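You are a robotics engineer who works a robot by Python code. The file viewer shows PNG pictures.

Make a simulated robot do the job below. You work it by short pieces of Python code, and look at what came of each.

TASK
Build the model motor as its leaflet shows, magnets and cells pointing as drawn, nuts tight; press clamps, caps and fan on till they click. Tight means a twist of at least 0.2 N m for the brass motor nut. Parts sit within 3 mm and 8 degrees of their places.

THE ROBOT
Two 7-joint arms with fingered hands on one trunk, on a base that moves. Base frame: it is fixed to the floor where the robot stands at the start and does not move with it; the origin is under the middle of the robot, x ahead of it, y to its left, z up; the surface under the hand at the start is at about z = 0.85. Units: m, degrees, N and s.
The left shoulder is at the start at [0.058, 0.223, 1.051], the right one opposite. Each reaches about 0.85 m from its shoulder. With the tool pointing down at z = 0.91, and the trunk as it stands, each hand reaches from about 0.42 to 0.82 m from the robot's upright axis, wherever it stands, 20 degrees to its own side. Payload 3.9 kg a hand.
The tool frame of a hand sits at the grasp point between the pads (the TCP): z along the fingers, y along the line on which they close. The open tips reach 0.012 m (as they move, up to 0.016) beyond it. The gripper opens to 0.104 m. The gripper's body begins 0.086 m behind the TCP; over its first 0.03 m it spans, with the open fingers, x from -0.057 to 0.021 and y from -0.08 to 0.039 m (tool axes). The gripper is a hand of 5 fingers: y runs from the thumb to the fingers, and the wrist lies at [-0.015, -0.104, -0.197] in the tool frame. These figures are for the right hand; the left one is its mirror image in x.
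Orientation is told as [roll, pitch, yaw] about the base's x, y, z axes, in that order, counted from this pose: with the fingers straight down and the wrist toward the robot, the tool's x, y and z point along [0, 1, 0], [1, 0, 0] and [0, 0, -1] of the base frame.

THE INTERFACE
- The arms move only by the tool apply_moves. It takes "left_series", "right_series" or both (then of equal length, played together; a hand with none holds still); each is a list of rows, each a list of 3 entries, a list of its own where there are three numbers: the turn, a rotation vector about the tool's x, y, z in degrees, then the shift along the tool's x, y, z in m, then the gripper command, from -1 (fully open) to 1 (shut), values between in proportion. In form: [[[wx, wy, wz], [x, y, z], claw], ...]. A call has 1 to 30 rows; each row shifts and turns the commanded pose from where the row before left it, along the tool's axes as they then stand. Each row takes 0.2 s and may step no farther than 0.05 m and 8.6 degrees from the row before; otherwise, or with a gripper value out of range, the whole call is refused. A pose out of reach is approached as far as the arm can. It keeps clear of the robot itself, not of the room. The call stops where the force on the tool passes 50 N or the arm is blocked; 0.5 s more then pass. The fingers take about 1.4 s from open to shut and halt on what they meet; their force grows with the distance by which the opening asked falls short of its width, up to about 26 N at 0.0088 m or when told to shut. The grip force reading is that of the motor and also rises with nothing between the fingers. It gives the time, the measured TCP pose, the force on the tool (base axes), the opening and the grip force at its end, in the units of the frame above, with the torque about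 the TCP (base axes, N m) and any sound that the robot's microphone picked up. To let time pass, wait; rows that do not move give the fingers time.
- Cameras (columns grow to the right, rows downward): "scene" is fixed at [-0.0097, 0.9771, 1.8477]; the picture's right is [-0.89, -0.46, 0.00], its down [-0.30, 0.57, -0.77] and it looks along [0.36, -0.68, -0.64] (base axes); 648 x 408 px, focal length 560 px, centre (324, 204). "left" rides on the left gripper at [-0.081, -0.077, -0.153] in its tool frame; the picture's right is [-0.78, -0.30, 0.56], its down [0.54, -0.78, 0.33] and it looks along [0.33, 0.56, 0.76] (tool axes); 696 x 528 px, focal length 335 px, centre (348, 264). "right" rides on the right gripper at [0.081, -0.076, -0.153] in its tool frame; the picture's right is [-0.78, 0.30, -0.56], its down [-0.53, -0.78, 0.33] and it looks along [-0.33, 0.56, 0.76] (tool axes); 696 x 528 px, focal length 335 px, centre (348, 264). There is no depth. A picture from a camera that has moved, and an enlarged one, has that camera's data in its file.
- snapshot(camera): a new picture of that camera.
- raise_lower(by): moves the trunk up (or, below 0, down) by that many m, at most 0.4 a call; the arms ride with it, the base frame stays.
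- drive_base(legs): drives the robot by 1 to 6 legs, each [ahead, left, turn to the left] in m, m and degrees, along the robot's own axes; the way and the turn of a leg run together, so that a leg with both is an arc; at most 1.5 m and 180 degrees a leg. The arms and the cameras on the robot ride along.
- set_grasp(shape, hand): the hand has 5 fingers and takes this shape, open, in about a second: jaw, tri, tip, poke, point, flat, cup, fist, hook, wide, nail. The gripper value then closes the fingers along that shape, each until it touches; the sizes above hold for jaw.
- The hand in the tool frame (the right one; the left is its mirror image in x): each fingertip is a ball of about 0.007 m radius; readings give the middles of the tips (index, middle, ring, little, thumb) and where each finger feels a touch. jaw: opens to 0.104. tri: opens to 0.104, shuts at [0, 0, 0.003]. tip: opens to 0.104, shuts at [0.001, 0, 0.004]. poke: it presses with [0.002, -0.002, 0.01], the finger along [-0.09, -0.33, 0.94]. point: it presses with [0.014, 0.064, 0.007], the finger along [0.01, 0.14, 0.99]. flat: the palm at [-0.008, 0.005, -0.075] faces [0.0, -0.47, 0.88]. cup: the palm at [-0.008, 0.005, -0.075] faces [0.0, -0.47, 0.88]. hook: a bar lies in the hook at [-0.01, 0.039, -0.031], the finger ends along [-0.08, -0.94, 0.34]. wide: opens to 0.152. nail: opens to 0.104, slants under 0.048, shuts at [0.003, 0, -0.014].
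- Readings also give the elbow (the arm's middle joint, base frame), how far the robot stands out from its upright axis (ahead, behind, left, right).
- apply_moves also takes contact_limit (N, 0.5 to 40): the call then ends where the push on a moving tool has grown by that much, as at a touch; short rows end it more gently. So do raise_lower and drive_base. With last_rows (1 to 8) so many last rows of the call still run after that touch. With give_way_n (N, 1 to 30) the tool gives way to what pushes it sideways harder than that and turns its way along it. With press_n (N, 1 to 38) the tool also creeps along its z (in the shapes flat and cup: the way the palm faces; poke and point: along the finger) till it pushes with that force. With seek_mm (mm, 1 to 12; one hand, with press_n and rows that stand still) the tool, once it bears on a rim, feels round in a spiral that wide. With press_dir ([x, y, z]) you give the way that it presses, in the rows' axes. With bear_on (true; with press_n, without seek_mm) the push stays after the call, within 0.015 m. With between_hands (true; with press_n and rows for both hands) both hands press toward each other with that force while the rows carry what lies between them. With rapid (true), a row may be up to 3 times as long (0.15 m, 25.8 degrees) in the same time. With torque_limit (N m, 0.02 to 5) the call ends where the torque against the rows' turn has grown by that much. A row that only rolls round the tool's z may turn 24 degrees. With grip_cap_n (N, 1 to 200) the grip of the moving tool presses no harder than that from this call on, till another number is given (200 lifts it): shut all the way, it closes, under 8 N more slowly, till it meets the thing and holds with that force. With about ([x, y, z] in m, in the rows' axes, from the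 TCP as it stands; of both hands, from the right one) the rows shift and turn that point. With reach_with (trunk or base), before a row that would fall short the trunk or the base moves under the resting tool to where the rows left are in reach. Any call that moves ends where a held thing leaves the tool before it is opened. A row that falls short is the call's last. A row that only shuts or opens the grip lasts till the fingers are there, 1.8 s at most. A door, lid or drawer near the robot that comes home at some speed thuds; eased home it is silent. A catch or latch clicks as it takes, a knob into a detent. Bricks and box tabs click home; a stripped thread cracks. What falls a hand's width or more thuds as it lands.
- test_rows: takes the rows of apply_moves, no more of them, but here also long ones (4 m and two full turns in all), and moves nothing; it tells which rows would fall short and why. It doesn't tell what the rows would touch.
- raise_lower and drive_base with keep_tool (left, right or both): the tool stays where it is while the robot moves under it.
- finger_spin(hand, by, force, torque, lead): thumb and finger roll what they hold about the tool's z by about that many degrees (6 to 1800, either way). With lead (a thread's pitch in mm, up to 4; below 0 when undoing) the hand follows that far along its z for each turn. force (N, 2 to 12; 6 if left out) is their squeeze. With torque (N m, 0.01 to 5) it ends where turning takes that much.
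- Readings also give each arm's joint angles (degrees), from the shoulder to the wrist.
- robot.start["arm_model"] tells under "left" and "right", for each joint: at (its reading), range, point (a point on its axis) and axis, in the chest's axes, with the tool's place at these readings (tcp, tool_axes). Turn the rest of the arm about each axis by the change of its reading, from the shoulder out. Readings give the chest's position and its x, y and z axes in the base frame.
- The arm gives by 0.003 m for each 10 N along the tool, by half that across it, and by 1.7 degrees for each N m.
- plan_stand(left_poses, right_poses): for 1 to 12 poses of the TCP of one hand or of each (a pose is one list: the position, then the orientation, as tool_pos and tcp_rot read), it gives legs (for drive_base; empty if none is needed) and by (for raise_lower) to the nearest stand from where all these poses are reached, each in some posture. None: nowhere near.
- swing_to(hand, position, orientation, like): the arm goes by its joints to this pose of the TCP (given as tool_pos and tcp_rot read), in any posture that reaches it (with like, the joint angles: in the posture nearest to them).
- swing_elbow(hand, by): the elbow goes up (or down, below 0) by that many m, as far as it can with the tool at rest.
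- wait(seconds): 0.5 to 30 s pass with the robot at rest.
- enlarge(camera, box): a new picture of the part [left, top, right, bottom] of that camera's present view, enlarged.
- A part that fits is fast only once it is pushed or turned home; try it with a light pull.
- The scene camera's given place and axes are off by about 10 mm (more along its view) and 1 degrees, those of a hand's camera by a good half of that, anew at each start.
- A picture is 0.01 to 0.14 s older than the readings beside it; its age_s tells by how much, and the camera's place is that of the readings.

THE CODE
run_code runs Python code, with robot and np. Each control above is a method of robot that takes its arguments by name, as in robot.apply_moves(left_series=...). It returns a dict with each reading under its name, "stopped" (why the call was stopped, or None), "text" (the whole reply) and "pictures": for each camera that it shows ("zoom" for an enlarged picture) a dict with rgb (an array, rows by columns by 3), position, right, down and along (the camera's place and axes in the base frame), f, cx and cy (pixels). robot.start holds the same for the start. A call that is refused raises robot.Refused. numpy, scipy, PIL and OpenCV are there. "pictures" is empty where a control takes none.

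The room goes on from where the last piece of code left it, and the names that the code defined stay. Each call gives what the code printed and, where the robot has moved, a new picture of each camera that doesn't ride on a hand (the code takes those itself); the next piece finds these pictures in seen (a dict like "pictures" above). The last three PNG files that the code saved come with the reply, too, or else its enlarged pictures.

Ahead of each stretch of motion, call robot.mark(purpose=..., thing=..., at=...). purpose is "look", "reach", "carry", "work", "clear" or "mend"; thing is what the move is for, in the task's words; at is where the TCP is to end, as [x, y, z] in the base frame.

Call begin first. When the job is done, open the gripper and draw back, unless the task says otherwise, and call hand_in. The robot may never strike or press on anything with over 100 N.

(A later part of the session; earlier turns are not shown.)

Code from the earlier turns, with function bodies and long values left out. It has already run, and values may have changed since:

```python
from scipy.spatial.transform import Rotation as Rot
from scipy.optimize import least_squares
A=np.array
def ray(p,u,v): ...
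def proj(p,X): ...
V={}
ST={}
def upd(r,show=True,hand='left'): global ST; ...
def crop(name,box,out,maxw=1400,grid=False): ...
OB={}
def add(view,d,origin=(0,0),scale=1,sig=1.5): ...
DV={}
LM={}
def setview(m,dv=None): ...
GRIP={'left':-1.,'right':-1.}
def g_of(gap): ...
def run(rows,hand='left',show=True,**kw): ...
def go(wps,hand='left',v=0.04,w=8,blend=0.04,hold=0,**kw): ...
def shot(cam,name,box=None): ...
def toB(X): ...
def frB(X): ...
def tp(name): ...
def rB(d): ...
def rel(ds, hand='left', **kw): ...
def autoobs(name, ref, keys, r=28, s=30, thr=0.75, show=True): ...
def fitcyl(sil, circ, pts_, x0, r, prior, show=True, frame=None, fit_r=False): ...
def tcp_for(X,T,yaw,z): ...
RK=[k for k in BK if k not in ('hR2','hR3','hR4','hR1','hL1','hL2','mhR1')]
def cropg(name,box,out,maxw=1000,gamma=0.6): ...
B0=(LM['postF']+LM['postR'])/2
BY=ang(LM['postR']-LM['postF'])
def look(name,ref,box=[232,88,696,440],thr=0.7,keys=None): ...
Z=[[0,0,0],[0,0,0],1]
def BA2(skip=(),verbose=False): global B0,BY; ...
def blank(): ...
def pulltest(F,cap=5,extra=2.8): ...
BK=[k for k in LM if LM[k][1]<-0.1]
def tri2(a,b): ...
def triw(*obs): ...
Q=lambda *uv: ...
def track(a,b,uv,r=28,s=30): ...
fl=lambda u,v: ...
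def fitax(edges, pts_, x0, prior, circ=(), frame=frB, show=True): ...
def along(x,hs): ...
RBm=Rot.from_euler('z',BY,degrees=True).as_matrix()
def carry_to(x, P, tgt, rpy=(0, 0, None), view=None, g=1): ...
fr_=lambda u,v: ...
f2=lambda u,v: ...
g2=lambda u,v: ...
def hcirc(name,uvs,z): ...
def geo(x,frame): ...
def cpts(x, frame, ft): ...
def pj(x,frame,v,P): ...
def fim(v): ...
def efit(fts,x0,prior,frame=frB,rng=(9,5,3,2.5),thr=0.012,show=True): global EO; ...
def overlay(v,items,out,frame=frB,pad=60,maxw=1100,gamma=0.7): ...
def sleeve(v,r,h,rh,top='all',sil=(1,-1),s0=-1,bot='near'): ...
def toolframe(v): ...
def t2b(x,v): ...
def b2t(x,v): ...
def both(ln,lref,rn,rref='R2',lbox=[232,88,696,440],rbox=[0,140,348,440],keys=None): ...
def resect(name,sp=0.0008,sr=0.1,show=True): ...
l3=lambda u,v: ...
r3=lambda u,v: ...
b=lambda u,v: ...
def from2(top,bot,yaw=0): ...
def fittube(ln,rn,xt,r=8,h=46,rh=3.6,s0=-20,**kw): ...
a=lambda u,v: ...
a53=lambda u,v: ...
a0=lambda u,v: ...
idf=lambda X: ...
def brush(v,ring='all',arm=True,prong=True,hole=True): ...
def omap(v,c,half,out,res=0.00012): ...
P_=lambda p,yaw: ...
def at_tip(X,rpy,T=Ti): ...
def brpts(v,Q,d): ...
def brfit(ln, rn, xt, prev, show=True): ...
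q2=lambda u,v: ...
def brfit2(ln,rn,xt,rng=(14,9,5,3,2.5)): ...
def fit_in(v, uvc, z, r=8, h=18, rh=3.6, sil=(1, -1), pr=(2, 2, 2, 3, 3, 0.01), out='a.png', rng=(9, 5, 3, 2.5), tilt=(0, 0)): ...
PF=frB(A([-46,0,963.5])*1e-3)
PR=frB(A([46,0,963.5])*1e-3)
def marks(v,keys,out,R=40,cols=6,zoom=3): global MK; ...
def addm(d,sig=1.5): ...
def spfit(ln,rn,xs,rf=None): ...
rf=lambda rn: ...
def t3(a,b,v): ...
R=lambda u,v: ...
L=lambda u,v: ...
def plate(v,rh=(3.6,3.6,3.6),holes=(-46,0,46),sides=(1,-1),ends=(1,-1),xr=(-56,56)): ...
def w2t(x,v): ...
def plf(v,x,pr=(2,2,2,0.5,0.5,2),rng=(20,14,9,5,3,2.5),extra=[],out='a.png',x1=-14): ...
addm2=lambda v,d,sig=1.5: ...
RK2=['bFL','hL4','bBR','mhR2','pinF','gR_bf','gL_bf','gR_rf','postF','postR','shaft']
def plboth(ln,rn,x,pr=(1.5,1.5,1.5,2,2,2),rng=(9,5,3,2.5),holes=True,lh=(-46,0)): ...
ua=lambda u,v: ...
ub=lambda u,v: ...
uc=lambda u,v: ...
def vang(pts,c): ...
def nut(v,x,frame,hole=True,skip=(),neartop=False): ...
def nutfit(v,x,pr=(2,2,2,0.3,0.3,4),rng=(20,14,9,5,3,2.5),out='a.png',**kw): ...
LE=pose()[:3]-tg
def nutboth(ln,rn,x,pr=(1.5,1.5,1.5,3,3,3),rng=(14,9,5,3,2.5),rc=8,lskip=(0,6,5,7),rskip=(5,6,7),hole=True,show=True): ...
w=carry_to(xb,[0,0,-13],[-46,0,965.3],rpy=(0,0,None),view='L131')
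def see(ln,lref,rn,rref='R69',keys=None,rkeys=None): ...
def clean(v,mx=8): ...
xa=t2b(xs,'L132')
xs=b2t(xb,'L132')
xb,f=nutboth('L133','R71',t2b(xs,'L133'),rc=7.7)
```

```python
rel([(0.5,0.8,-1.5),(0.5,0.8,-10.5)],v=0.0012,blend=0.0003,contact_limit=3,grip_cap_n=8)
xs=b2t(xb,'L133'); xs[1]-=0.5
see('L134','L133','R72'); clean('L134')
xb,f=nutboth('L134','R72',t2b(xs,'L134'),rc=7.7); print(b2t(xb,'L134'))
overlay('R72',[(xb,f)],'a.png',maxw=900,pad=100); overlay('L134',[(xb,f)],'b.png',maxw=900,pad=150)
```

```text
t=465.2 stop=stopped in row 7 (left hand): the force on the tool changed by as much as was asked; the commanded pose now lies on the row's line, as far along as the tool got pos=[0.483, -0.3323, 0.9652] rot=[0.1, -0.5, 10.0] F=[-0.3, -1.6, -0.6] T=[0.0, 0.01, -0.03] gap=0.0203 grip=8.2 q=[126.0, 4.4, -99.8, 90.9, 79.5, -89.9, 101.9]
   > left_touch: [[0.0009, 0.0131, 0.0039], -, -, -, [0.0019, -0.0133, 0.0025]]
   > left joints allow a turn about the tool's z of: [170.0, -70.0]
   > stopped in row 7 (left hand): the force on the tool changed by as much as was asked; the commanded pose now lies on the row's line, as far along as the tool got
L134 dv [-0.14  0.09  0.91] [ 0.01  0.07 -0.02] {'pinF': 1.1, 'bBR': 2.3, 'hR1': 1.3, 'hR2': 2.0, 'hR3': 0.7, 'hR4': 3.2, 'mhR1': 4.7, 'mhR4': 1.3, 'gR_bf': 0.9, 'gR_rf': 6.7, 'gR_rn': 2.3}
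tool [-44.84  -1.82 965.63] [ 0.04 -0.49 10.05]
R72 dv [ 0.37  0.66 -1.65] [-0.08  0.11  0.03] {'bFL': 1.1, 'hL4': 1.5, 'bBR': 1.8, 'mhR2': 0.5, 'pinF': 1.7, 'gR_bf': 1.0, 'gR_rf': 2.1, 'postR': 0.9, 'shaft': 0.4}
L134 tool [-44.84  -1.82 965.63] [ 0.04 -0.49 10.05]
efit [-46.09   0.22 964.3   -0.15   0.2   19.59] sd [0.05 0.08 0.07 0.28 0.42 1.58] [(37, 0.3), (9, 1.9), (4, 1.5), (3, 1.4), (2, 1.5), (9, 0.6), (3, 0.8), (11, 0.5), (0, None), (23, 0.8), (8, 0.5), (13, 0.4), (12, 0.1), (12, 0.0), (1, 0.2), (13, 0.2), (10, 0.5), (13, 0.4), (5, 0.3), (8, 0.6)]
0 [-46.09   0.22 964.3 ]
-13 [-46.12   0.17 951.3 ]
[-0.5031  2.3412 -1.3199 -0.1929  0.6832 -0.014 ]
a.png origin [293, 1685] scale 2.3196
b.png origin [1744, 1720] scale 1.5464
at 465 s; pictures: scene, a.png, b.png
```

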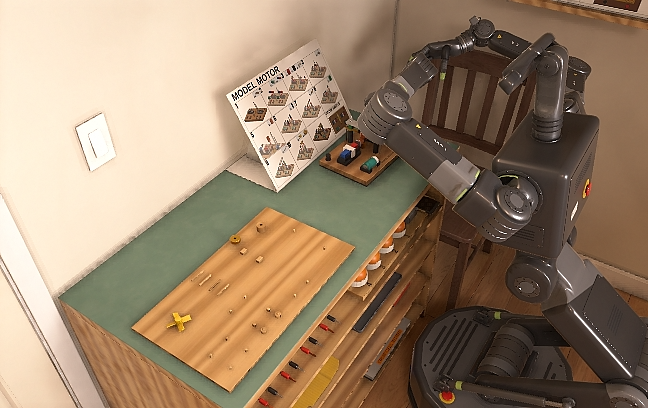

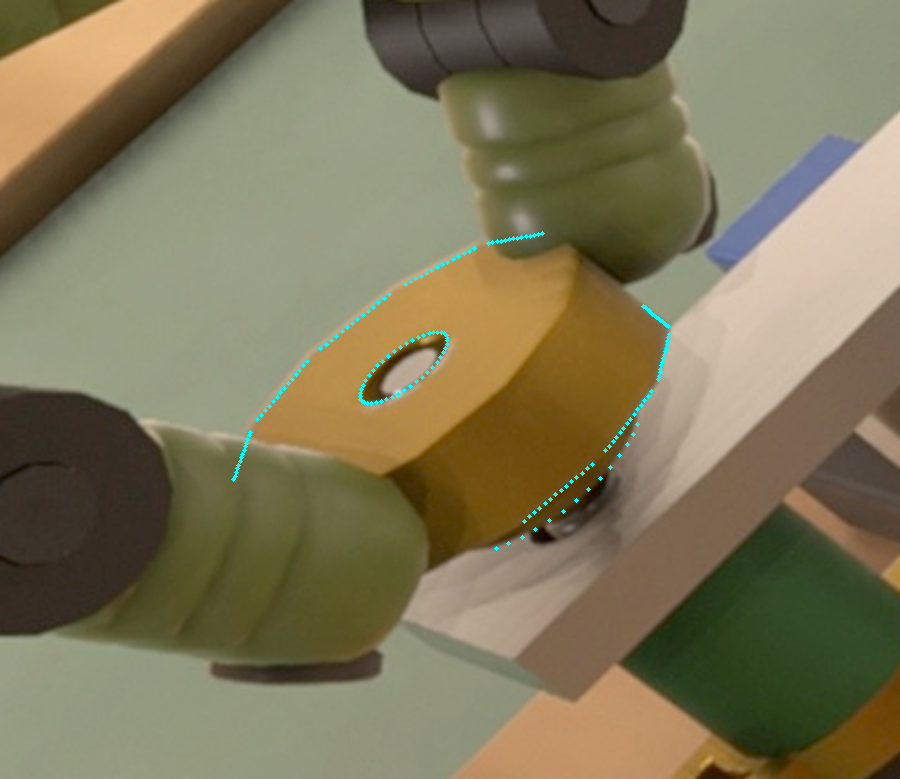

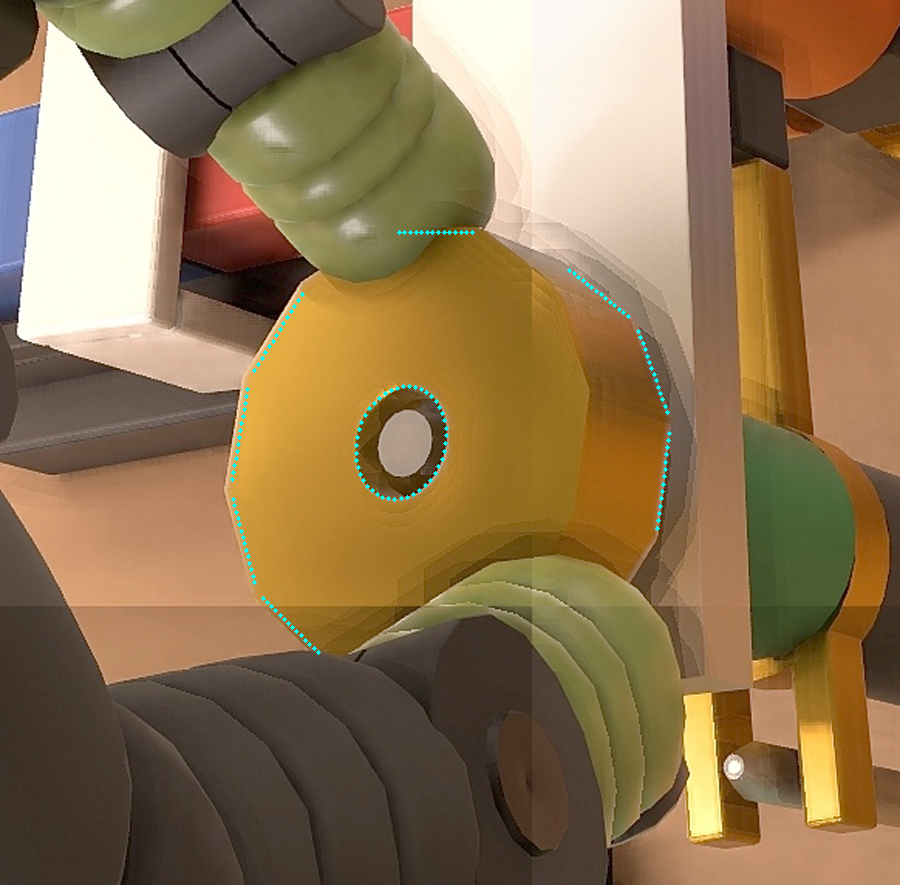

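```python
robot.mark(purpose='work',thing='brass motor nut',at=[0.4825,-0.332,0.961])
run([[[0,0,0],[-0.0002,0,0],1]]+[Z]*4,press_n=2.5,grip_cap_n=8)
print([l for l in ST['text'].split('\n') if 'left_mean' in l])
xs=b2t(xb,'L134')
see('L135','L134','R73'); clean('L135')
xb,f=nutboth('L135','R73',t2b(xs,'L135'),rc=7.7,hole=False); print(b2t(xb,'L135'))
overlay('R73',[(xb,f)],'a.png',maxw=900,pad=100); overlay('L135',[(xb,f)],'b.png',maxw=900,pad=150)
```

```text
t=466.4 stop=None pos=[0.4827, -0.3333, 0.9645] rot=[0.1, -0.5, 10.0] F=[0.1, -0.9, 3.1] T=[0.01, 0.02, 0.02] gap=0.0208 grip=7.8 q=[125.9, 4.4, -99.8, 90.9, 79.3, -89.8, 102.0]
   > left_touch: [[0.0018, 0.0123, 0.0045], -, -, -, [0.0023, -0.0124, 0.0035]]
   > left joints allow a turn about the tool's z of: [170.0, -70.0]
['left_mean force: [0.37, -1.05, 2.22]']
L135 dv [1.41 1.24 1.08] [0.06 0.   0.01] {'pinF': 1.2, 'bBR': 2.0, 'hR1': 1.4, 'hR2': 2.3, 'hR3': 0.5, 'hR4': 3.3, 'mhR1': 4.8, 'mhR4': 1.3, 'gR_bf': 0.9, 'gR_rf': 7.0, 'gR_rn': 2.4}
tool [-44.62  -1.85 964.76] [-0.01 -0.51 10.07]
R73 dv [ 0.26  0.68 -1.59] [-0.09  0.1   0.03] {'bFL': 1.0, 'hL4': 1.3, 'bBR': 1.6, 'mhR2': 0.3, 'pinF': 1.6, 'gR_bf': 0.8, 'gR_rf': 1.8, 'postR': 0.7, 'shaft': 0.3}
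L135 tool [-44.62  -1.85 964.76] [-0.01 -0.51 10.07]
efit [-45.99   0.58 964.19  -0.27  -0.07  20.08] sd [0.1  0.08 0.07 0.29 0.56 1.  ] [(4, 0.9), (7, 2.7), (12, 0.1), (4, 0.7), (10, 1.5), (13, 0.1), (8, 0.8), (1, 1.5), (2, 0.7), (9, 0.6), (14, 0.1), (12, 0.2), (5, 0.3), (13, 0.3), (7, 0.4), (13, 0.3), (12, 0.1), (9, 0.7)]
0 [-45.99   0.58 964.19]
-13 [-45.95   0.52 951.19]
[-0.4819  2.7449 -0.5685 -0.2564  0.436   0.4605]
a.png origin [293, 1683] scale 2.3196
b.png origin [1736, 1720] scale 1.5437
at 466 s; pictures: scene, a.png, b.png
```

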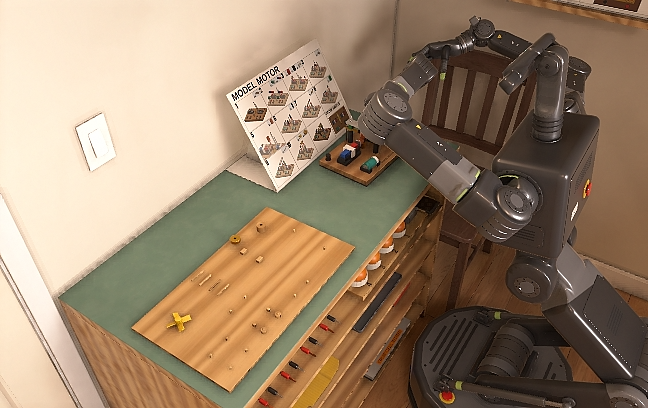

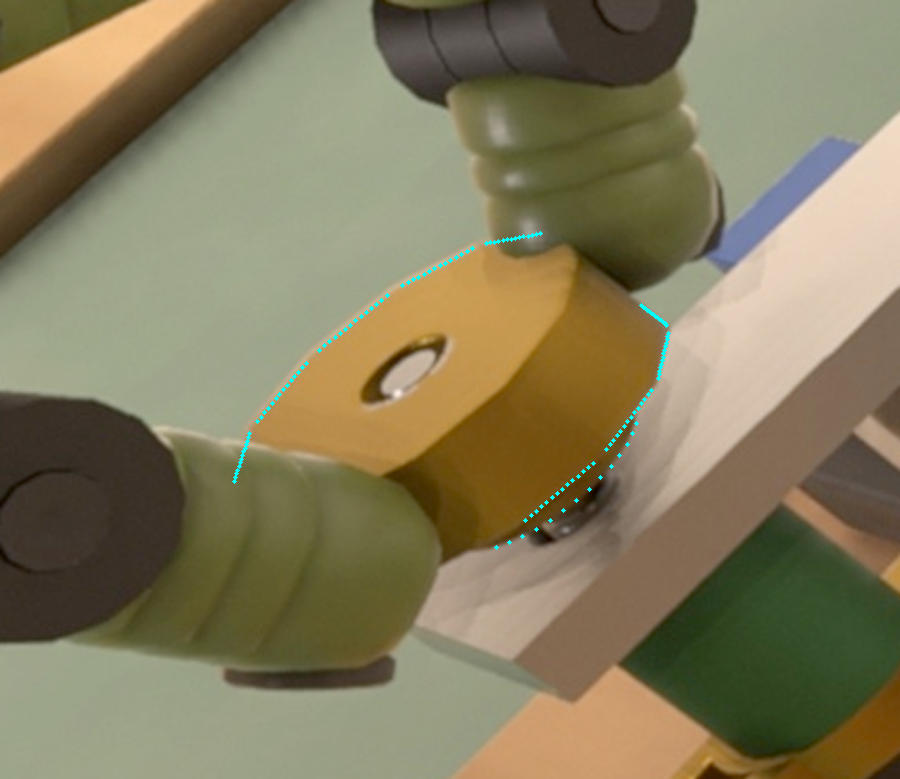

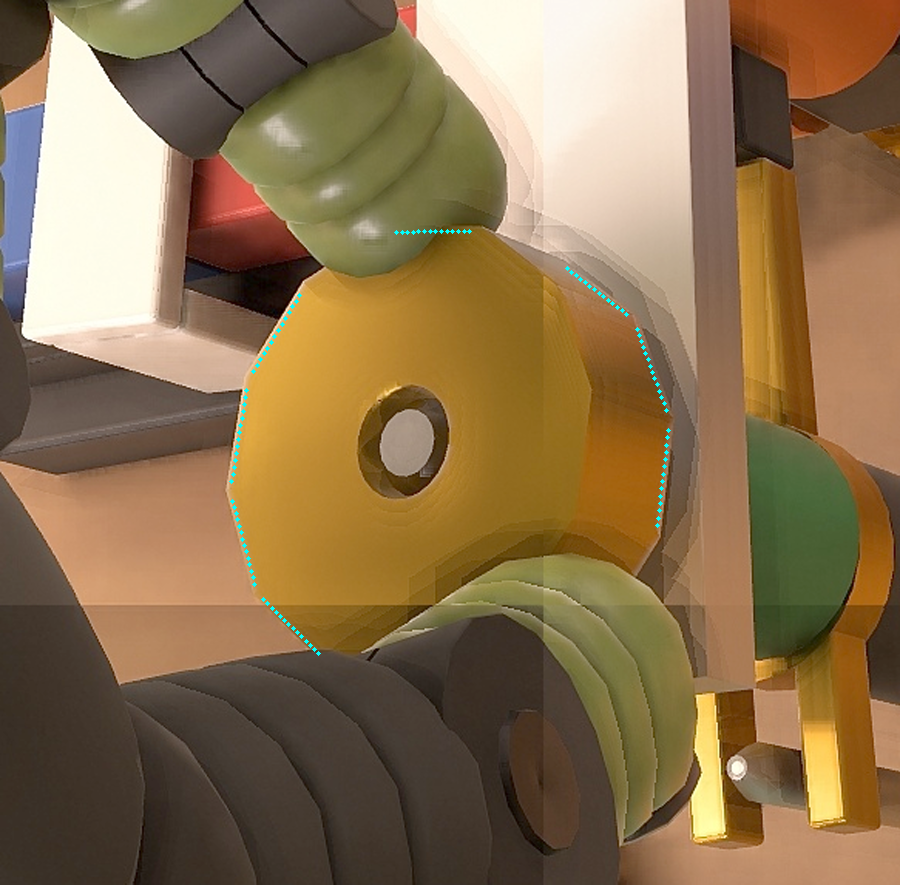

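```python
r=robot.finger_spin(hand='left',by=360,force=6,torque=0.3,lead=2.5); upd(r); print(r['text'][-700:]); print(ST['left_fingertips'])
see('L136','L135','R74'); clean('L136')
crop('R74',[250,1640,750,2100],'a.png',900); crop('L136',[1700,1650,2400,2350],'b.png',900)
```

```text
t=488.9 stop=None pos=[0.4815, -0.3322, 0.9625] rot=[0.1, -0.5, 10.0] F=[-0.4, 1.3, -0.2] T=[-0.05, 0.0, -0.03] gap=0.0299 grip=0.0 q=[125.6, 4.3, -100.0, 91.2, 79.0, -89.8, 102.3]
   > fingers rolled: 357.0
   > strokes: 11
]
right_ft_force: [-0.2, 0.0, -1.3]
right_wrist_torque: [0.0, 0.01, 0.0]
right_finger_gap: 0.1035
right_gripper_force: 0.1
right_shape: jaw
right_fingertips: [[0.006, 0.0577, 0.0035], [-0.0108, 0.0592, 0.0045], [-0.0275, 0.0588, -0.0004], [-0.0431, 0.0572, -0.0185], [0.0001, -0.0583, 0.0024]]
right_joint angles: [66.1, 81.1, -43.8, 87.6, -46.0, 56.3, -171.3]
right_elbow: [0.0292, -0.7714, 1.0284]
trunk travel left (down, up): [-0.175, 0.217]
robot x, y, heading: [-0.0269, -0.2176, -6.6]
stands out: [0.6, 0.424, 0.285, 0.613]
chest position: [-0.006, -0.2232, 1.0557]
chest axes: [[0.9787, -0.1168, -0.1687], [0.1189, 0.9929, 0.0025], [0.1673, -0.0225, 0.9857]]
fingers rolled: 357.0
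strokes: 11
[[-0.0023, 0.0214, 0.0036], [0.0079, -0.0031, -0.0523], [0.0247, -0.0063, -0.0597], [0.0358, -0.0063, -0.0659], [0.0019, -0.0235, 0.0026]]
L136 dv [-0.14  1.44 -0.37] [0.03 0.02 0.11] {'bBR': 1.3, 'hR1': 1.0, 'hR2': 2.0, 'hR3': 0.9, 'hR4': 2.7, 'mhR4': 1.7, 'gR_rf': 7.8, 'gR_rn': 2.5}
tool [-44.88  -1.63 961.33] [ 0.1  -0.41 10.09]
R74 dv [ 0.47  0.64 -1.72] [-0.08  0.12  0.03] {'bFL': 1.3, 'hL4': 1.6, 'bBR': 2.1, 'mhR2': 0.4, 'pinF': 1.9, 'gR_bf': 1.0, 'gR_rf': 2.0, 'postR': 0.8, 'shaft': 0.4}
L136 tool [-44.88  -1.63 961.33] [ 0.1  -0.41 10.09]
a.png origin [250, 1640] scale 1.8
b.png origin [1700, 1650] scale 1.2857
at 489 s; pictures: scene, a.png, b.png
```

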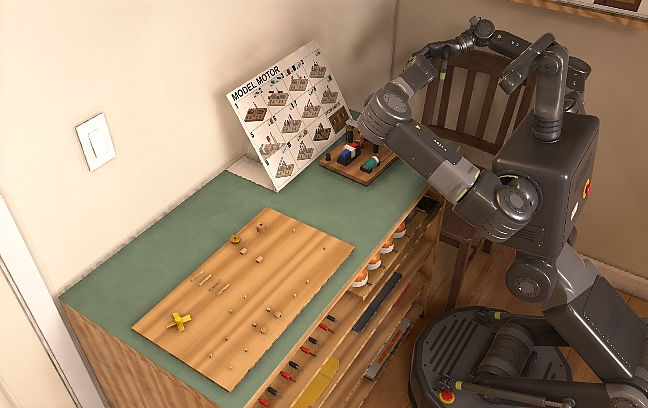

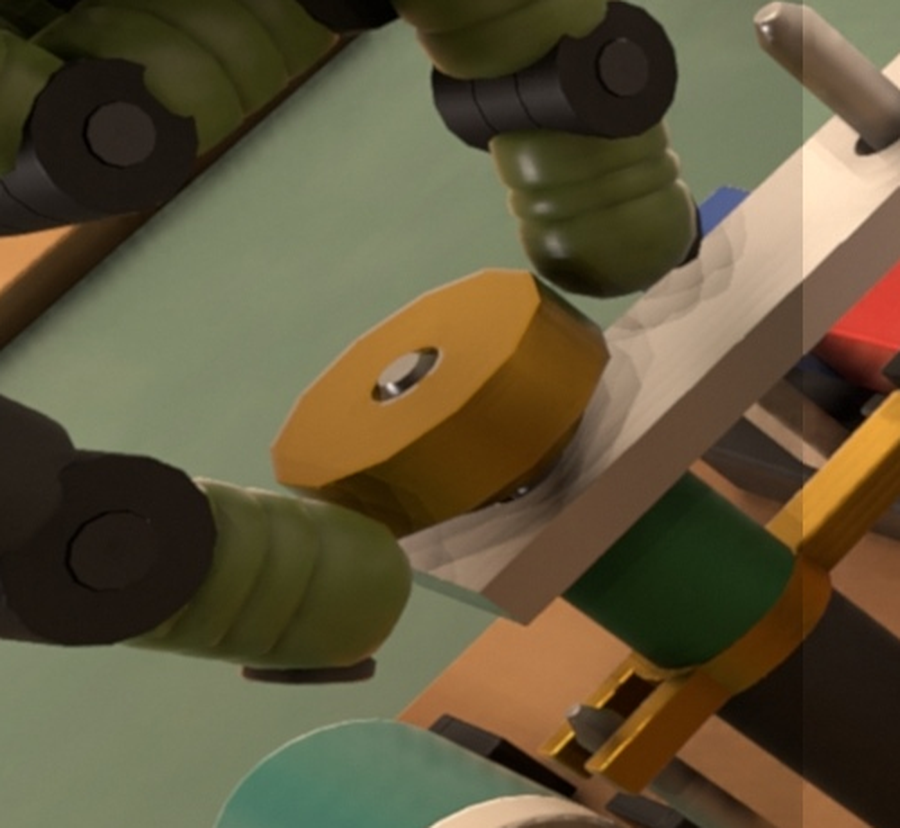

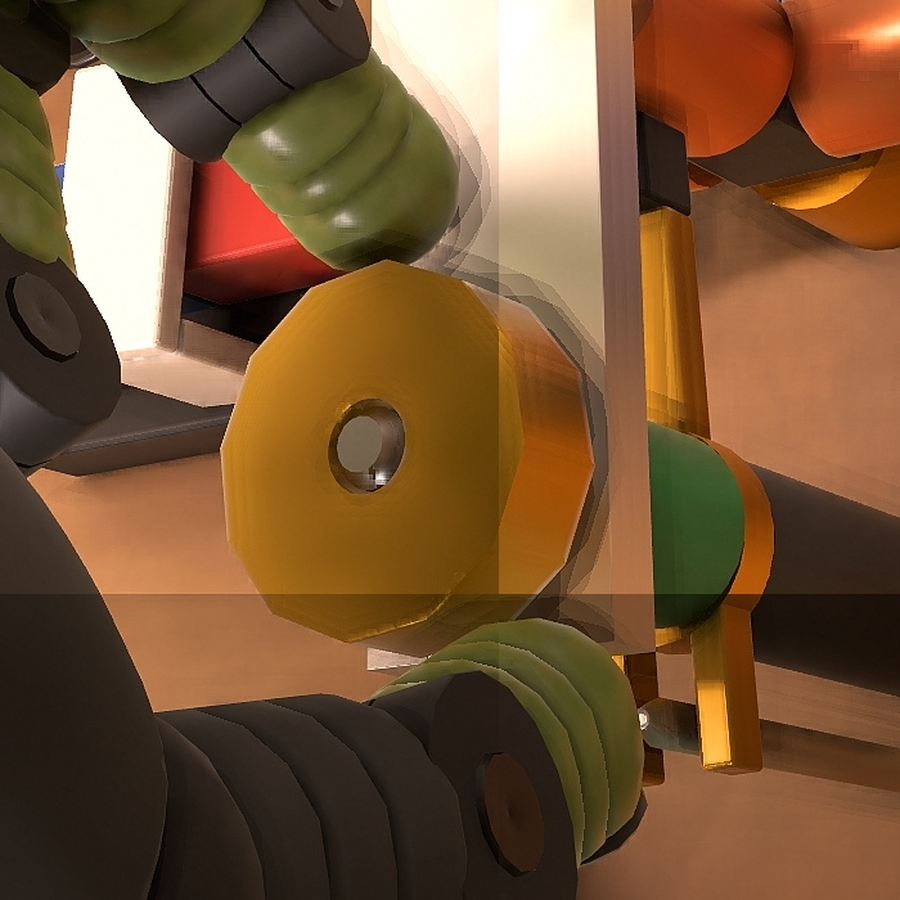

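```python
GRIP['left']=g_of(0.030)
def nuth(ln,rn,px_=-46,z0=963.3,out=True,rskip=(),lskip=()):
    best=None
    for yw in (0,10,20):
        x=A([px_,0,z0,0,0,yw],float); f=nut(ln,x,frB,hole=False,skip=lskip)+nut(rn,x,frB,hole=False,skip=rskip,neartop=True)
        x=efit(f,x,(0.3,0.3,2,0.5,0.5,10),rng=(20,14,9,5,3,2.5),show=False); n=sum(len(o[1]) for o in EO)
        if best is None or n>best[0]: best=(n,x,f)
    n,x,f=best; print('nut',np.round(x,2),n)
    if out: overlay(rn,[(x,f)],'a.png',maxw=800,pad=100); overlay(ln,[(x,f)],'b.png',maxw=800,pad=120)
    return x
x=nuth('L135','R73',z0=964.2,out=False); x=nuth('L136','R74')
```

```text
nut [-45.94   0.53 964.25  -0.17   0.04  20.37] 217
nut [-46.05   0.46 962.95  -0.19   0.17   7.52] 262
a.png origin [302, 1690] scale 2.0725
b.png origin [1755, 1739] scale 1.476
at 489 s; pictures: a.png, b.png
```

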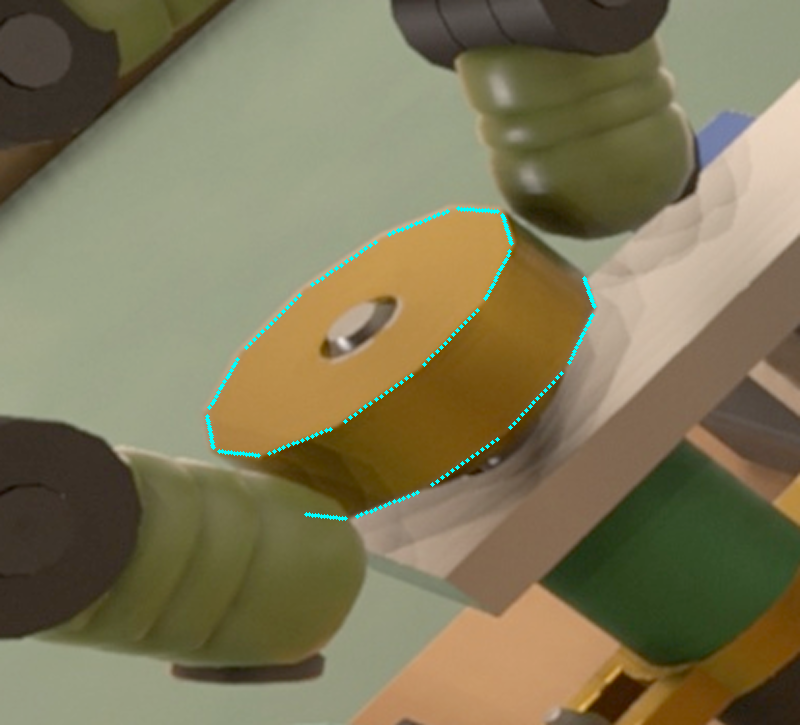

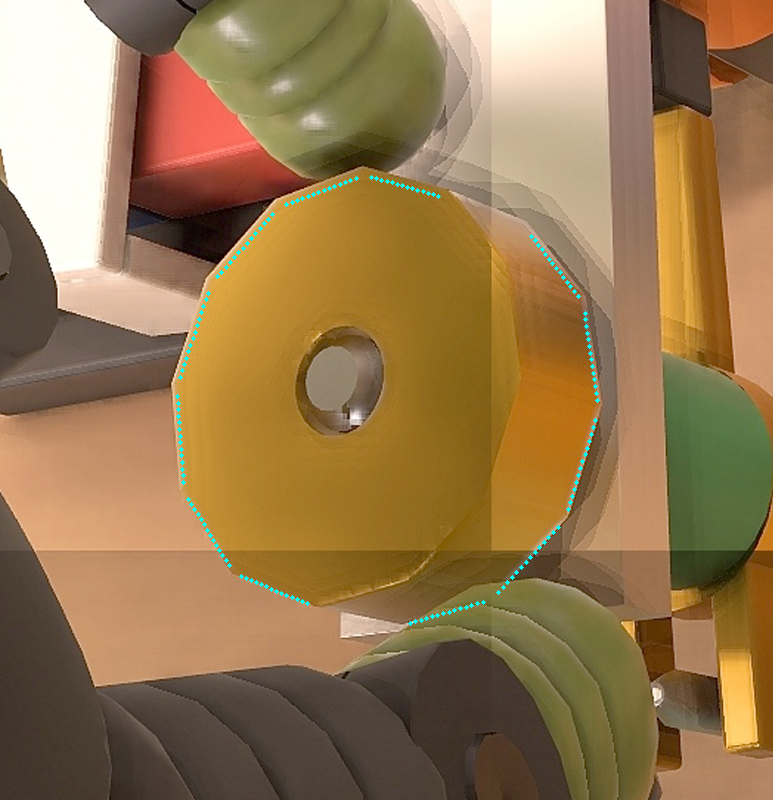

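```python
r=robot.finger_spin(hand='left',by=900,force=7,torque=0.3,lead=0.6); upd(r); print(ST['left_fingertips'])
see('L137','L136','R75'); clean('L137')
x=nuth('L137','R75',z0=960.6)
```

```text
t=577.2 stop=it turns too hard, or the strokes slip, at about 0.04 N m pos=[0.4883, -0.3454, 0.9662] rot=[-0.4, -0.3, 32.0] F=[-0.3, 0.0, 0.3] T=[0.02, -0.02, 0.0] gap=0.0413 grip=0.0 q=[122.3, -4.1, -95.7, 77.9, 79.8, -105.0, 115.5]
   > fingers rolled: 888.0
   > strokes: 25
   > stopped: it turns too hard, or the strokes slip, at about 0.04 N m
[[-0.0003, 0.0278, 0.0039], [0.0086, -0.0033, -0.0473], [0.0248, -0.007, -0.0547], [0.0363, -0.0073, -0.062], [-0.0002, -0.0285, 0.0028]]
L137 dv [ 1.02 -1.96 -1.73] [-0.14 -0.09 -0.01] {'bBR': 0.3, 'hR1': 13.1, 'hR2': 15.0}
tool [-35.23 -14.64 962.64] [-0.62 -0.35 32.05]
R75 dv [ 3.98 -2.53 -1.85] [-0.13 -0.    0.41] {'bFL': 2.6, 'hL4': 3.2, 'bBR': 2.5, 'mhR2': 1.5, 'pinF': 2.3, 'gR_bf': 3.3, 'gR_rf': 3.3, 'postR': 12.9, 'shaft': 1.4}
L137 tool [-36.36 -15.01 964.35] [-0.59 -0.33 32.21]
nut [-46.24  -0.18 960.28  -0.52   0.22  11.43] 206
a.png origin [295, 1706] scale 2.0672
b.png origin [1668, 1804] scale 1.5326
at 577 s; pictures: scene, a.png, b.png
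```

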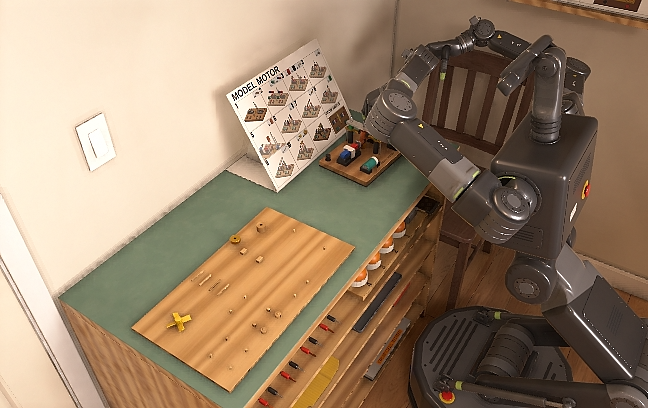

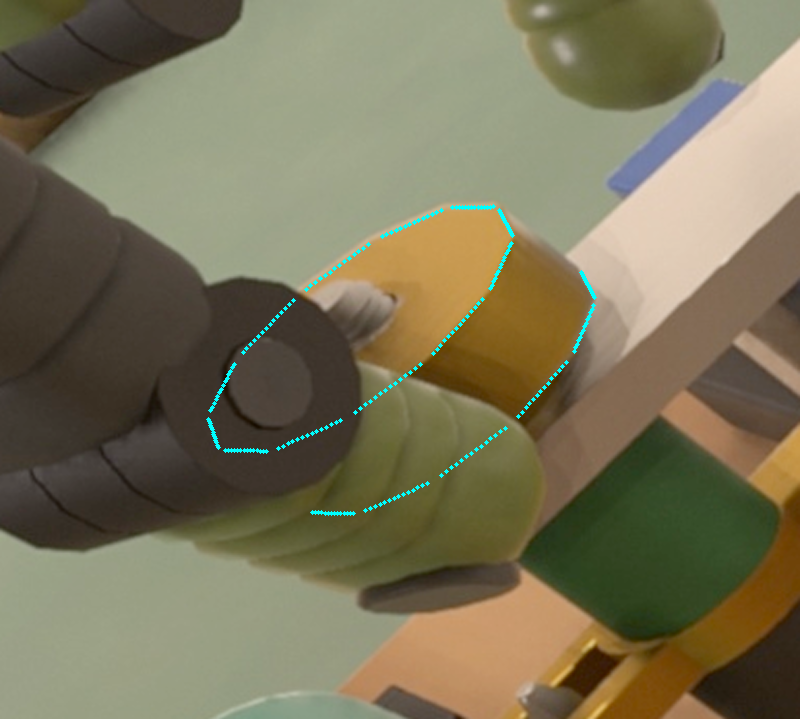

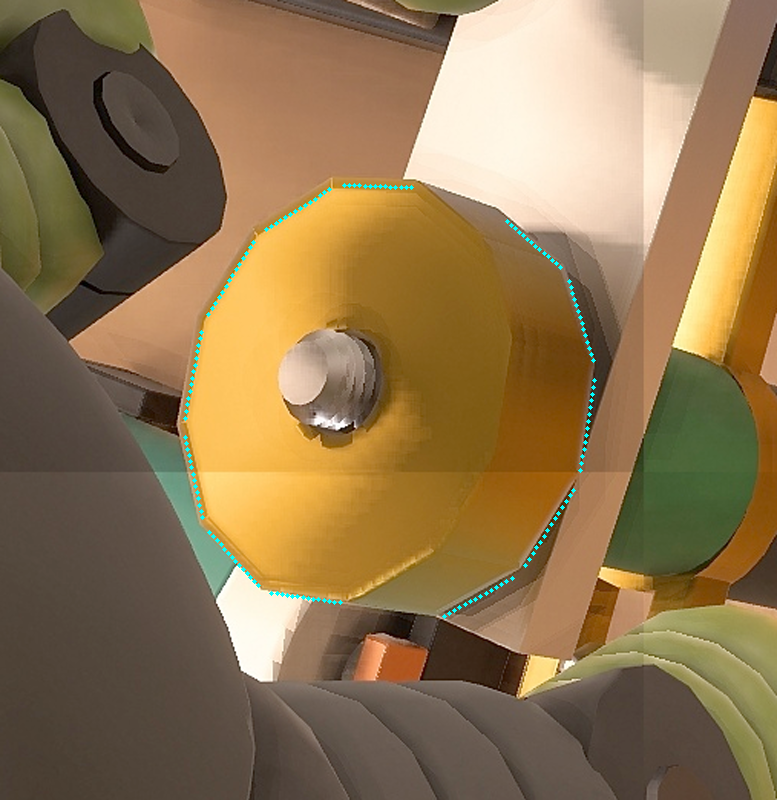

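```python
print(r['text'])
crop('R75',[0,1100,1500,2500],'a.png',1200); crop('R74',[0,1100,1500,2500],'b.png',1200); crop('L137',[1500,700,4176,2640],'c.png',1400)
```

```text
clock: 577.2
left_tool_pos: [0.4883, -0.3454, 0.9662]
left_tcp_rot: [-0.4, -0.3, 32.0]
left_ft_force: [-0.3, 0.0, 0.3]
left_wrist_torque: [0.02, -0.02, 0.0]
left_finger_gap: 0.0413
left_gripper_force: 0.0
left_shape: tip
left_fingertips: [[-0.0003, 0.0278, 0.0039], [0.0086, -0.0033, -0.0473], [0.0248, -0.007, -0.0547], [0.0363, -0.0073, -0.062], [-0.0002, -0.0285, 0.0028]]
left_joint angles: [122.3, -4.1, -95.7, 77.9, 79.8, -105.0, 115.5]
left_elbow: [0.3553, -0.0809, 1.1671]
right_tool_pos: [0.4509, -0.6511, 0.9983]
right_tcp_rot: [55.0, -5.1, -4.8]
right_ft_force: [0.5, -0.6, 0.4]
right_wrist_torque: [0.02, 0.0, -0.02]
right_finger_gap: 0.1035
right_gripper_force: 0.0
right_shape: jaw
right_fingertips: [[0.006, 0.0577, 0.0035], [-0.0108, 0.0592, 0.0045], [-0.0275, 0.0588, -0.0004], [-0.0431, 0.0572, -0.0185], [0.0001, -0.0583, 0.0024]]
right_joint angles: [66.8, 81.4, -43.4, 87.9, -46.2, 56.7, -170.5]
right_elbow: [0.0293, -0.7757, 1.024]
trunk travel left (down, up): [-0.173, 0.219]
robot x, y, heading: [-0.0269, -0.2176, -6.6]
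stands out: [0.601, 0.425, 0.278, 0.614]
chest position: [-0.004, -0.2235, 1.0515]
chest axes: [[0.9776, -0.1166, -0.1754], [0.1189, 0.9929, 0.003], [0.1738, -0.0238, 0.9845]]
fingers rolled: 888.0
strokes: 25
stopped: it turns too hard, or the strokes slip, at about 0.04 N m
a.png origin [0, 1100] scale 0.8
b.png origin [0, 1100] scale 0.8
c.png origin [1500, 700] scale 0.5232
at 577 s; pictures: a.png, b.png, c.png
```

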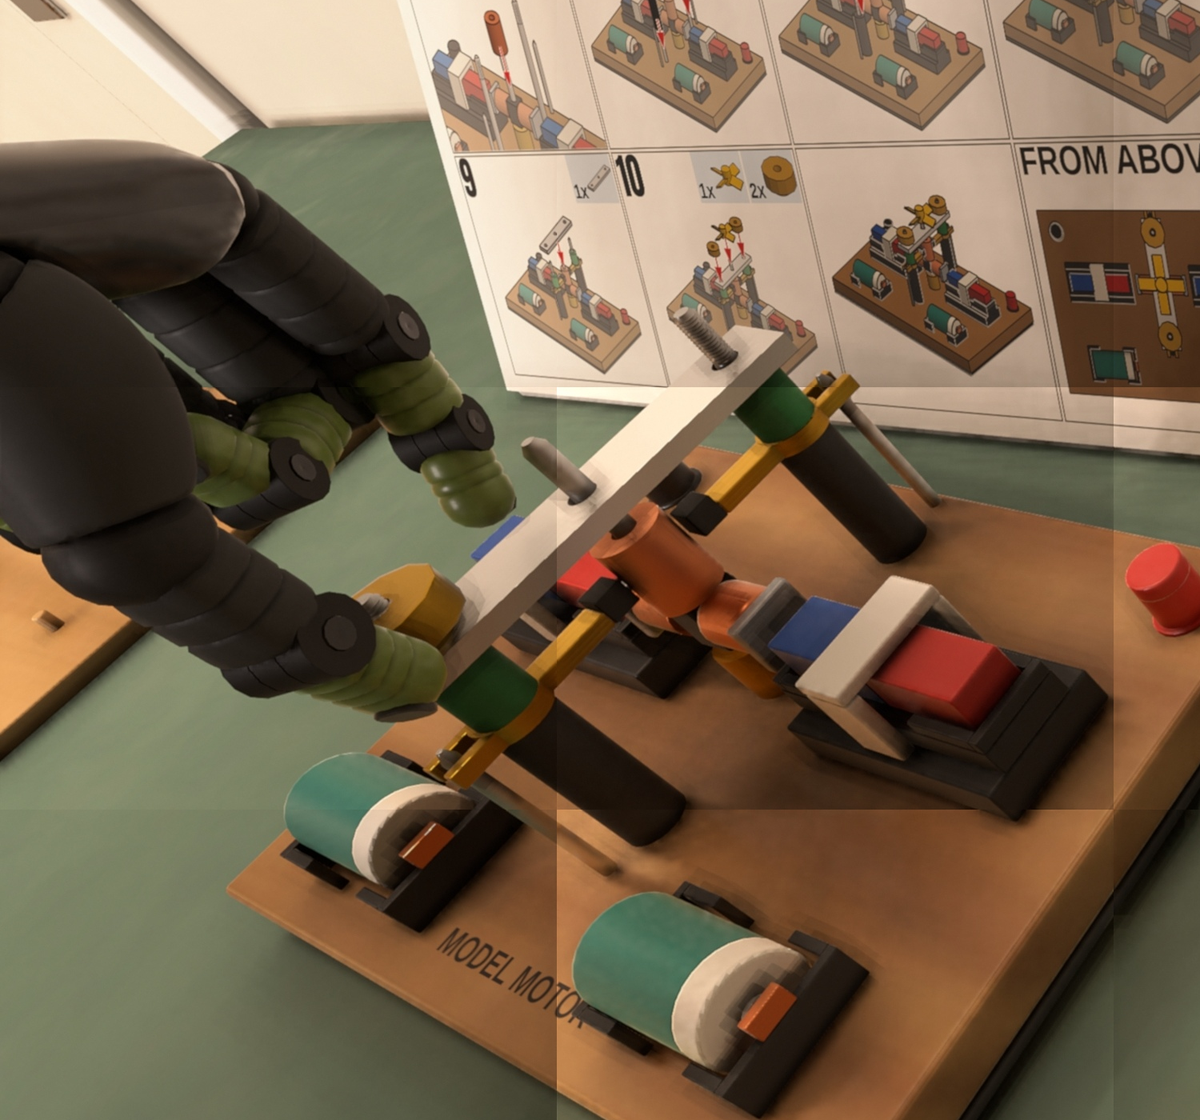

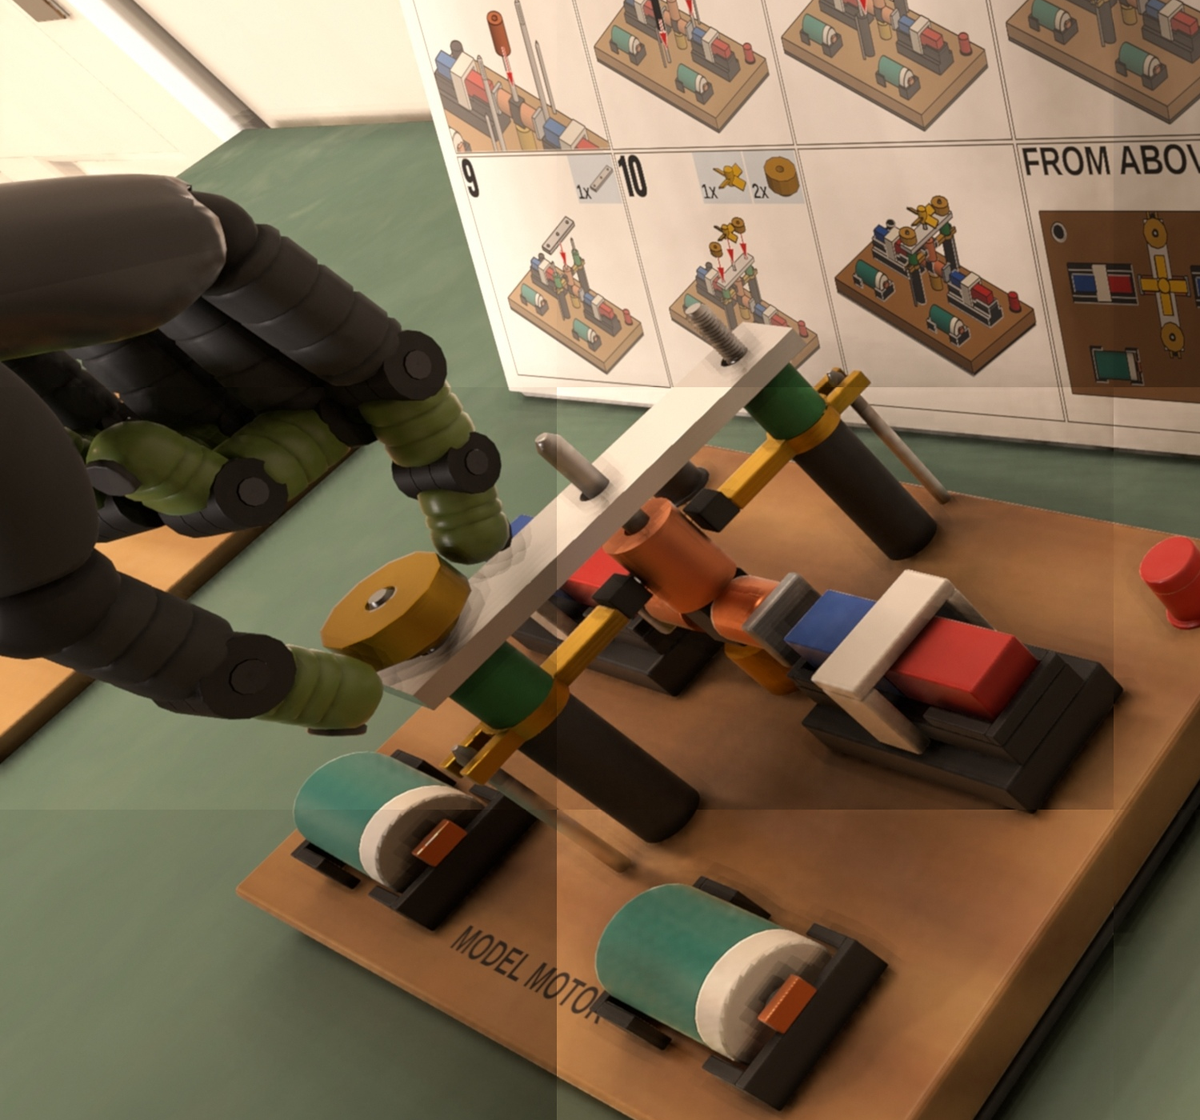

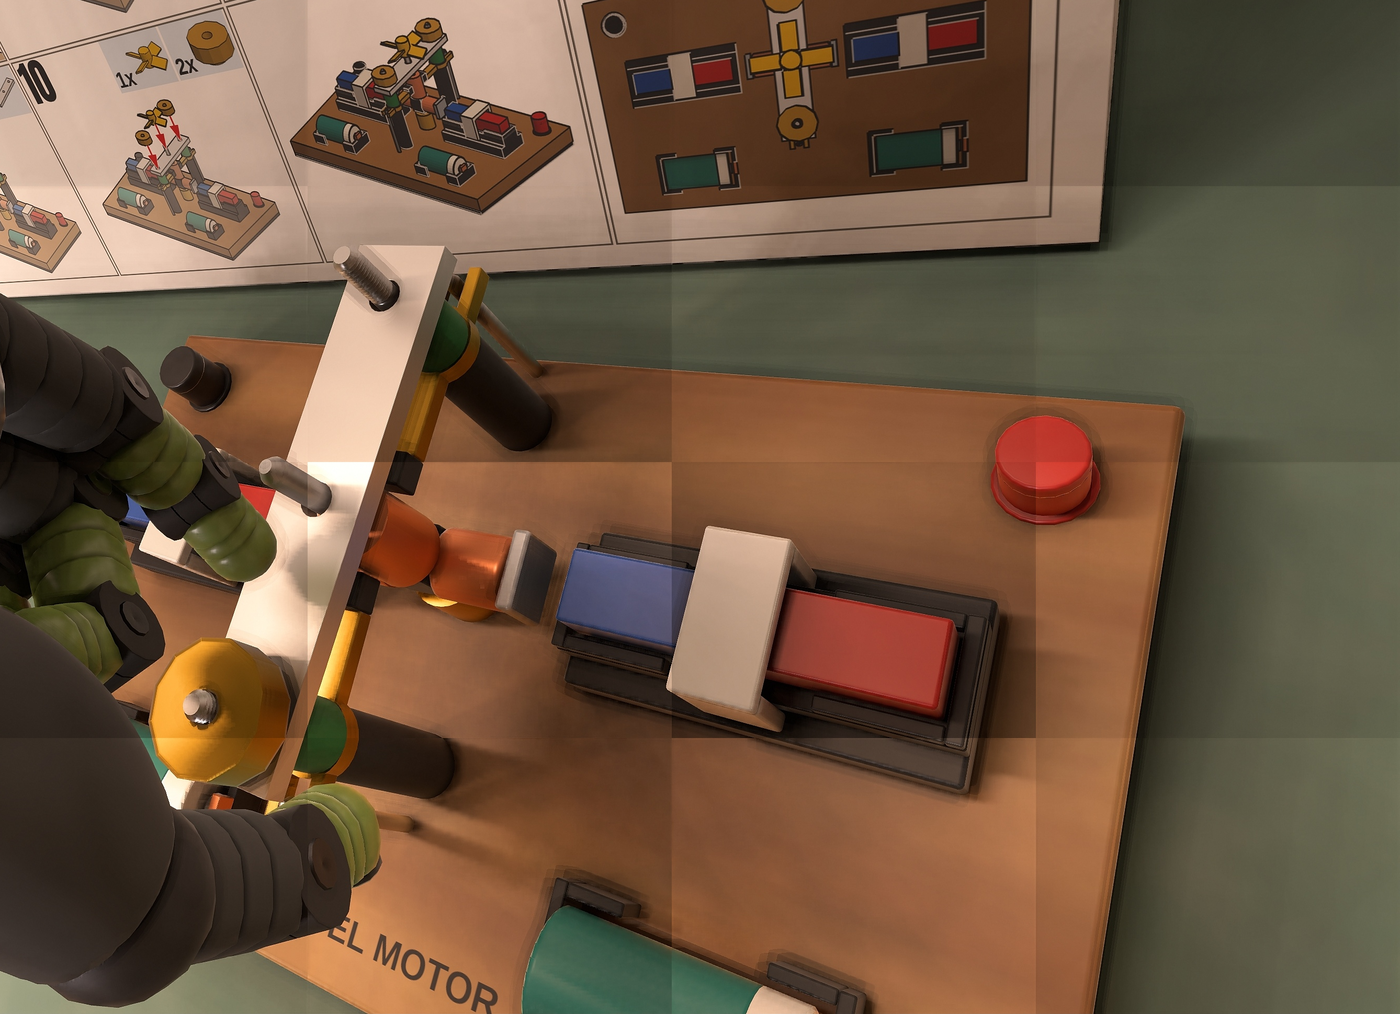

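```python
def onleaf(v,uv):
    o,d=ray(V[v],*uv); n=rB([1,0,-0.58]); P0=frB([0.089,0,0.863]); return o+d*((P0-o)@n)/(d@n)
pts=[(470,185),(632,178),(735,176),(778,175),(1035,162),(1150,158),(1060,232),(1115,365),(1170,340),(510,388),(535,297),(585,333),(880,278),(620,40),(900,72),(1100,283)]
SK=[]
for i,(u,v) in enumerate(pts):
    uv=(round(u/0.8),round(1100+v/0.8)); u2,sc=track('R74','R75',uv,r=24,s=15)
    if sc>0.85: k='lf%d'%i; LM[k]=onleaf('R74',uv); OB[('R74',k)]=(uv[0],uv[1],1.0); OB[('R75',k)]=(u2[0],u2[1],1.0); SK.append(k)
print(len(SK))
keep={k:OB.pop(k) for k in list(OB) if k[0]=='R75' and k[1] not in SK}
resect('R75',sp=0.002); print(np.round(DV['R74']*1e3,2))
OB.update(keep)
for k in SK: OB.pop(('R75',k)); OB.pop(('R74',k))
ks=[k for (v,k) in OB if v=='R75' and k!='postR']
def mv(X,d): return Rot.from_euler('z',d[2],degrees=True).apply(A(X)-[B0[0],B0[1],0])+[B0[0]+d[0]*1e-3,B0[1]+d[1]*1e-3,0]
# the same landmarks' residuals in R74 are taken off
res74={k:A(OB[('R74',k)][:2])-proj(V['R74'],LM[k])[0] for k in ks}
s=least_squares(lambda d:np.concatenate([proj(V['R75'],mv(LM[k],d))[0]+res74[k]-OB[('R75',k)][:2] for k in ks]),[0,0,0]); print(s.x,np.round(s.fun,1)); dB=s.x
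```

```text
16
R75 dv [ 0.2   0.58 -1.91] [-0.08  0.07  0.03] {'lf0': 0.1, 'lf1': 0.2, 'lf2': 0.2, 'lf3': 0.2, 'lf4': 0.1, 'lf5': 0.1, 'lf6': 0.2, 'lf7': 0.1, 'lf8': 0.1, 'lf9': 0.2, 'lf10': 0.2, 'lf11': 0.2, 'lf12': 0.0, 'lf13': 0.4, 'lf14': 0.1, 'lf15': 0.1}
[ 0.47  0.64 -1.72 -1.44  2.17  0.58]
[-1.4735  2.3674 -0.5185] [-0.6 -0.5 -1.3 -0.  -0.5  0.7 -0.5  0.7 -0.1 -0.2  1.1 -0.9  1.6 -0.7 -0.1  0.2]
at 577 s; pictures: none, as the robot has not moved
```

```python
def moveboard(d):
    global B0,BY,RBm,PF,PR
    for k in set(BK+RK+RK2+['shaft']):
        if k in LM: LM[k]=mv(LM[k],d)
    B0=A([B0[0]+d[0]*1e-3,B0[1]+d[1]*1e-3,B0[2]]); BY=BY+d[2]; RBm=Rot.from_euler('z',BY,degrees=True).as_matrix()
    PF=frB(A([-46,0,963.5])*1e-3); PR=frB(A([46,0,963.5])*1e-3); print('board',B0,BY)
print(sorted(set(BK+RK+RK2)))
moveboard(dB); OB.pop(('R75','postR'),None); resect('R75')
for k in [k for k in OB if k[0]=='L137']: OB.pop(k)
setview(V['L137']); autoobs('L137','L102',BK,r=40,s=45,thr=0.7); add('L137',{'postF':(1668+304/1.5326,1804+373/1.5326)},sig=0.7); resect('L137'); clean('L137')
marks('L137',BK+['shaft'],'a.png')
```

```text
['bBL', 'bBR', 'bFL', 'bearing', 'blackpin', 'gL_bf', 'gL_rf', 'gL_rn', 'gR_bf', 'gR_mf', 'gR_mn', 'gR_rf', 'gR_rn', 'hL1', 'hL2', 'hL3', 'hL4', 'hR1', 'hR2', 'hR3', 'hR4', 'mhL1', 'mhL2', 'mhL3', 'mhL4', 'mhR1', 'mhR2', 'mhR3', 'mhR4', 'pinF', 'pinR', 'postF', 'postR', 'redpin', 'redwash', 'shaft', 'tabL', 'tabR']
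board [ 0.525  -0.3348  0.9635] -10.071457715134686
R75 dv [ 0.15  0.26 -1.76] [-0.07  0.1   0.02] {'bFL': 1.5, 'hL4': 2.5, 'bBR': 1.0, 'mhR2': 0.8, 'pinF': 1.8, 'gR_bf': 2.1, 'gR_rf': 1.7, 'shaft': 0.9}
ncc {'bBL': 0.57, 'mhL4': 0.48, 'pinF': 0.35, 'pinR': 0.42, 'postR': 0.5, 'hR1': 0.77, 'mhR1': 0.65, 'mhR3': 0.52, 'mhR4': 0.72, 'gL_bf': 0.29, 'gR_bf': 0.62, 'gR_rf': 0.63, 'gR_rn': 0.6}
L137 dv [-1.29 -0.16 -0.19] [0.   0.02 0.04] {'hR1': 1.1, 'mhR4': 1.7, 'postF': 0.2}
L137 tool [-36.31 -15.35 964.43] [-0.44 -0.32 32.11]
at 577 s; pictures: a.png
```

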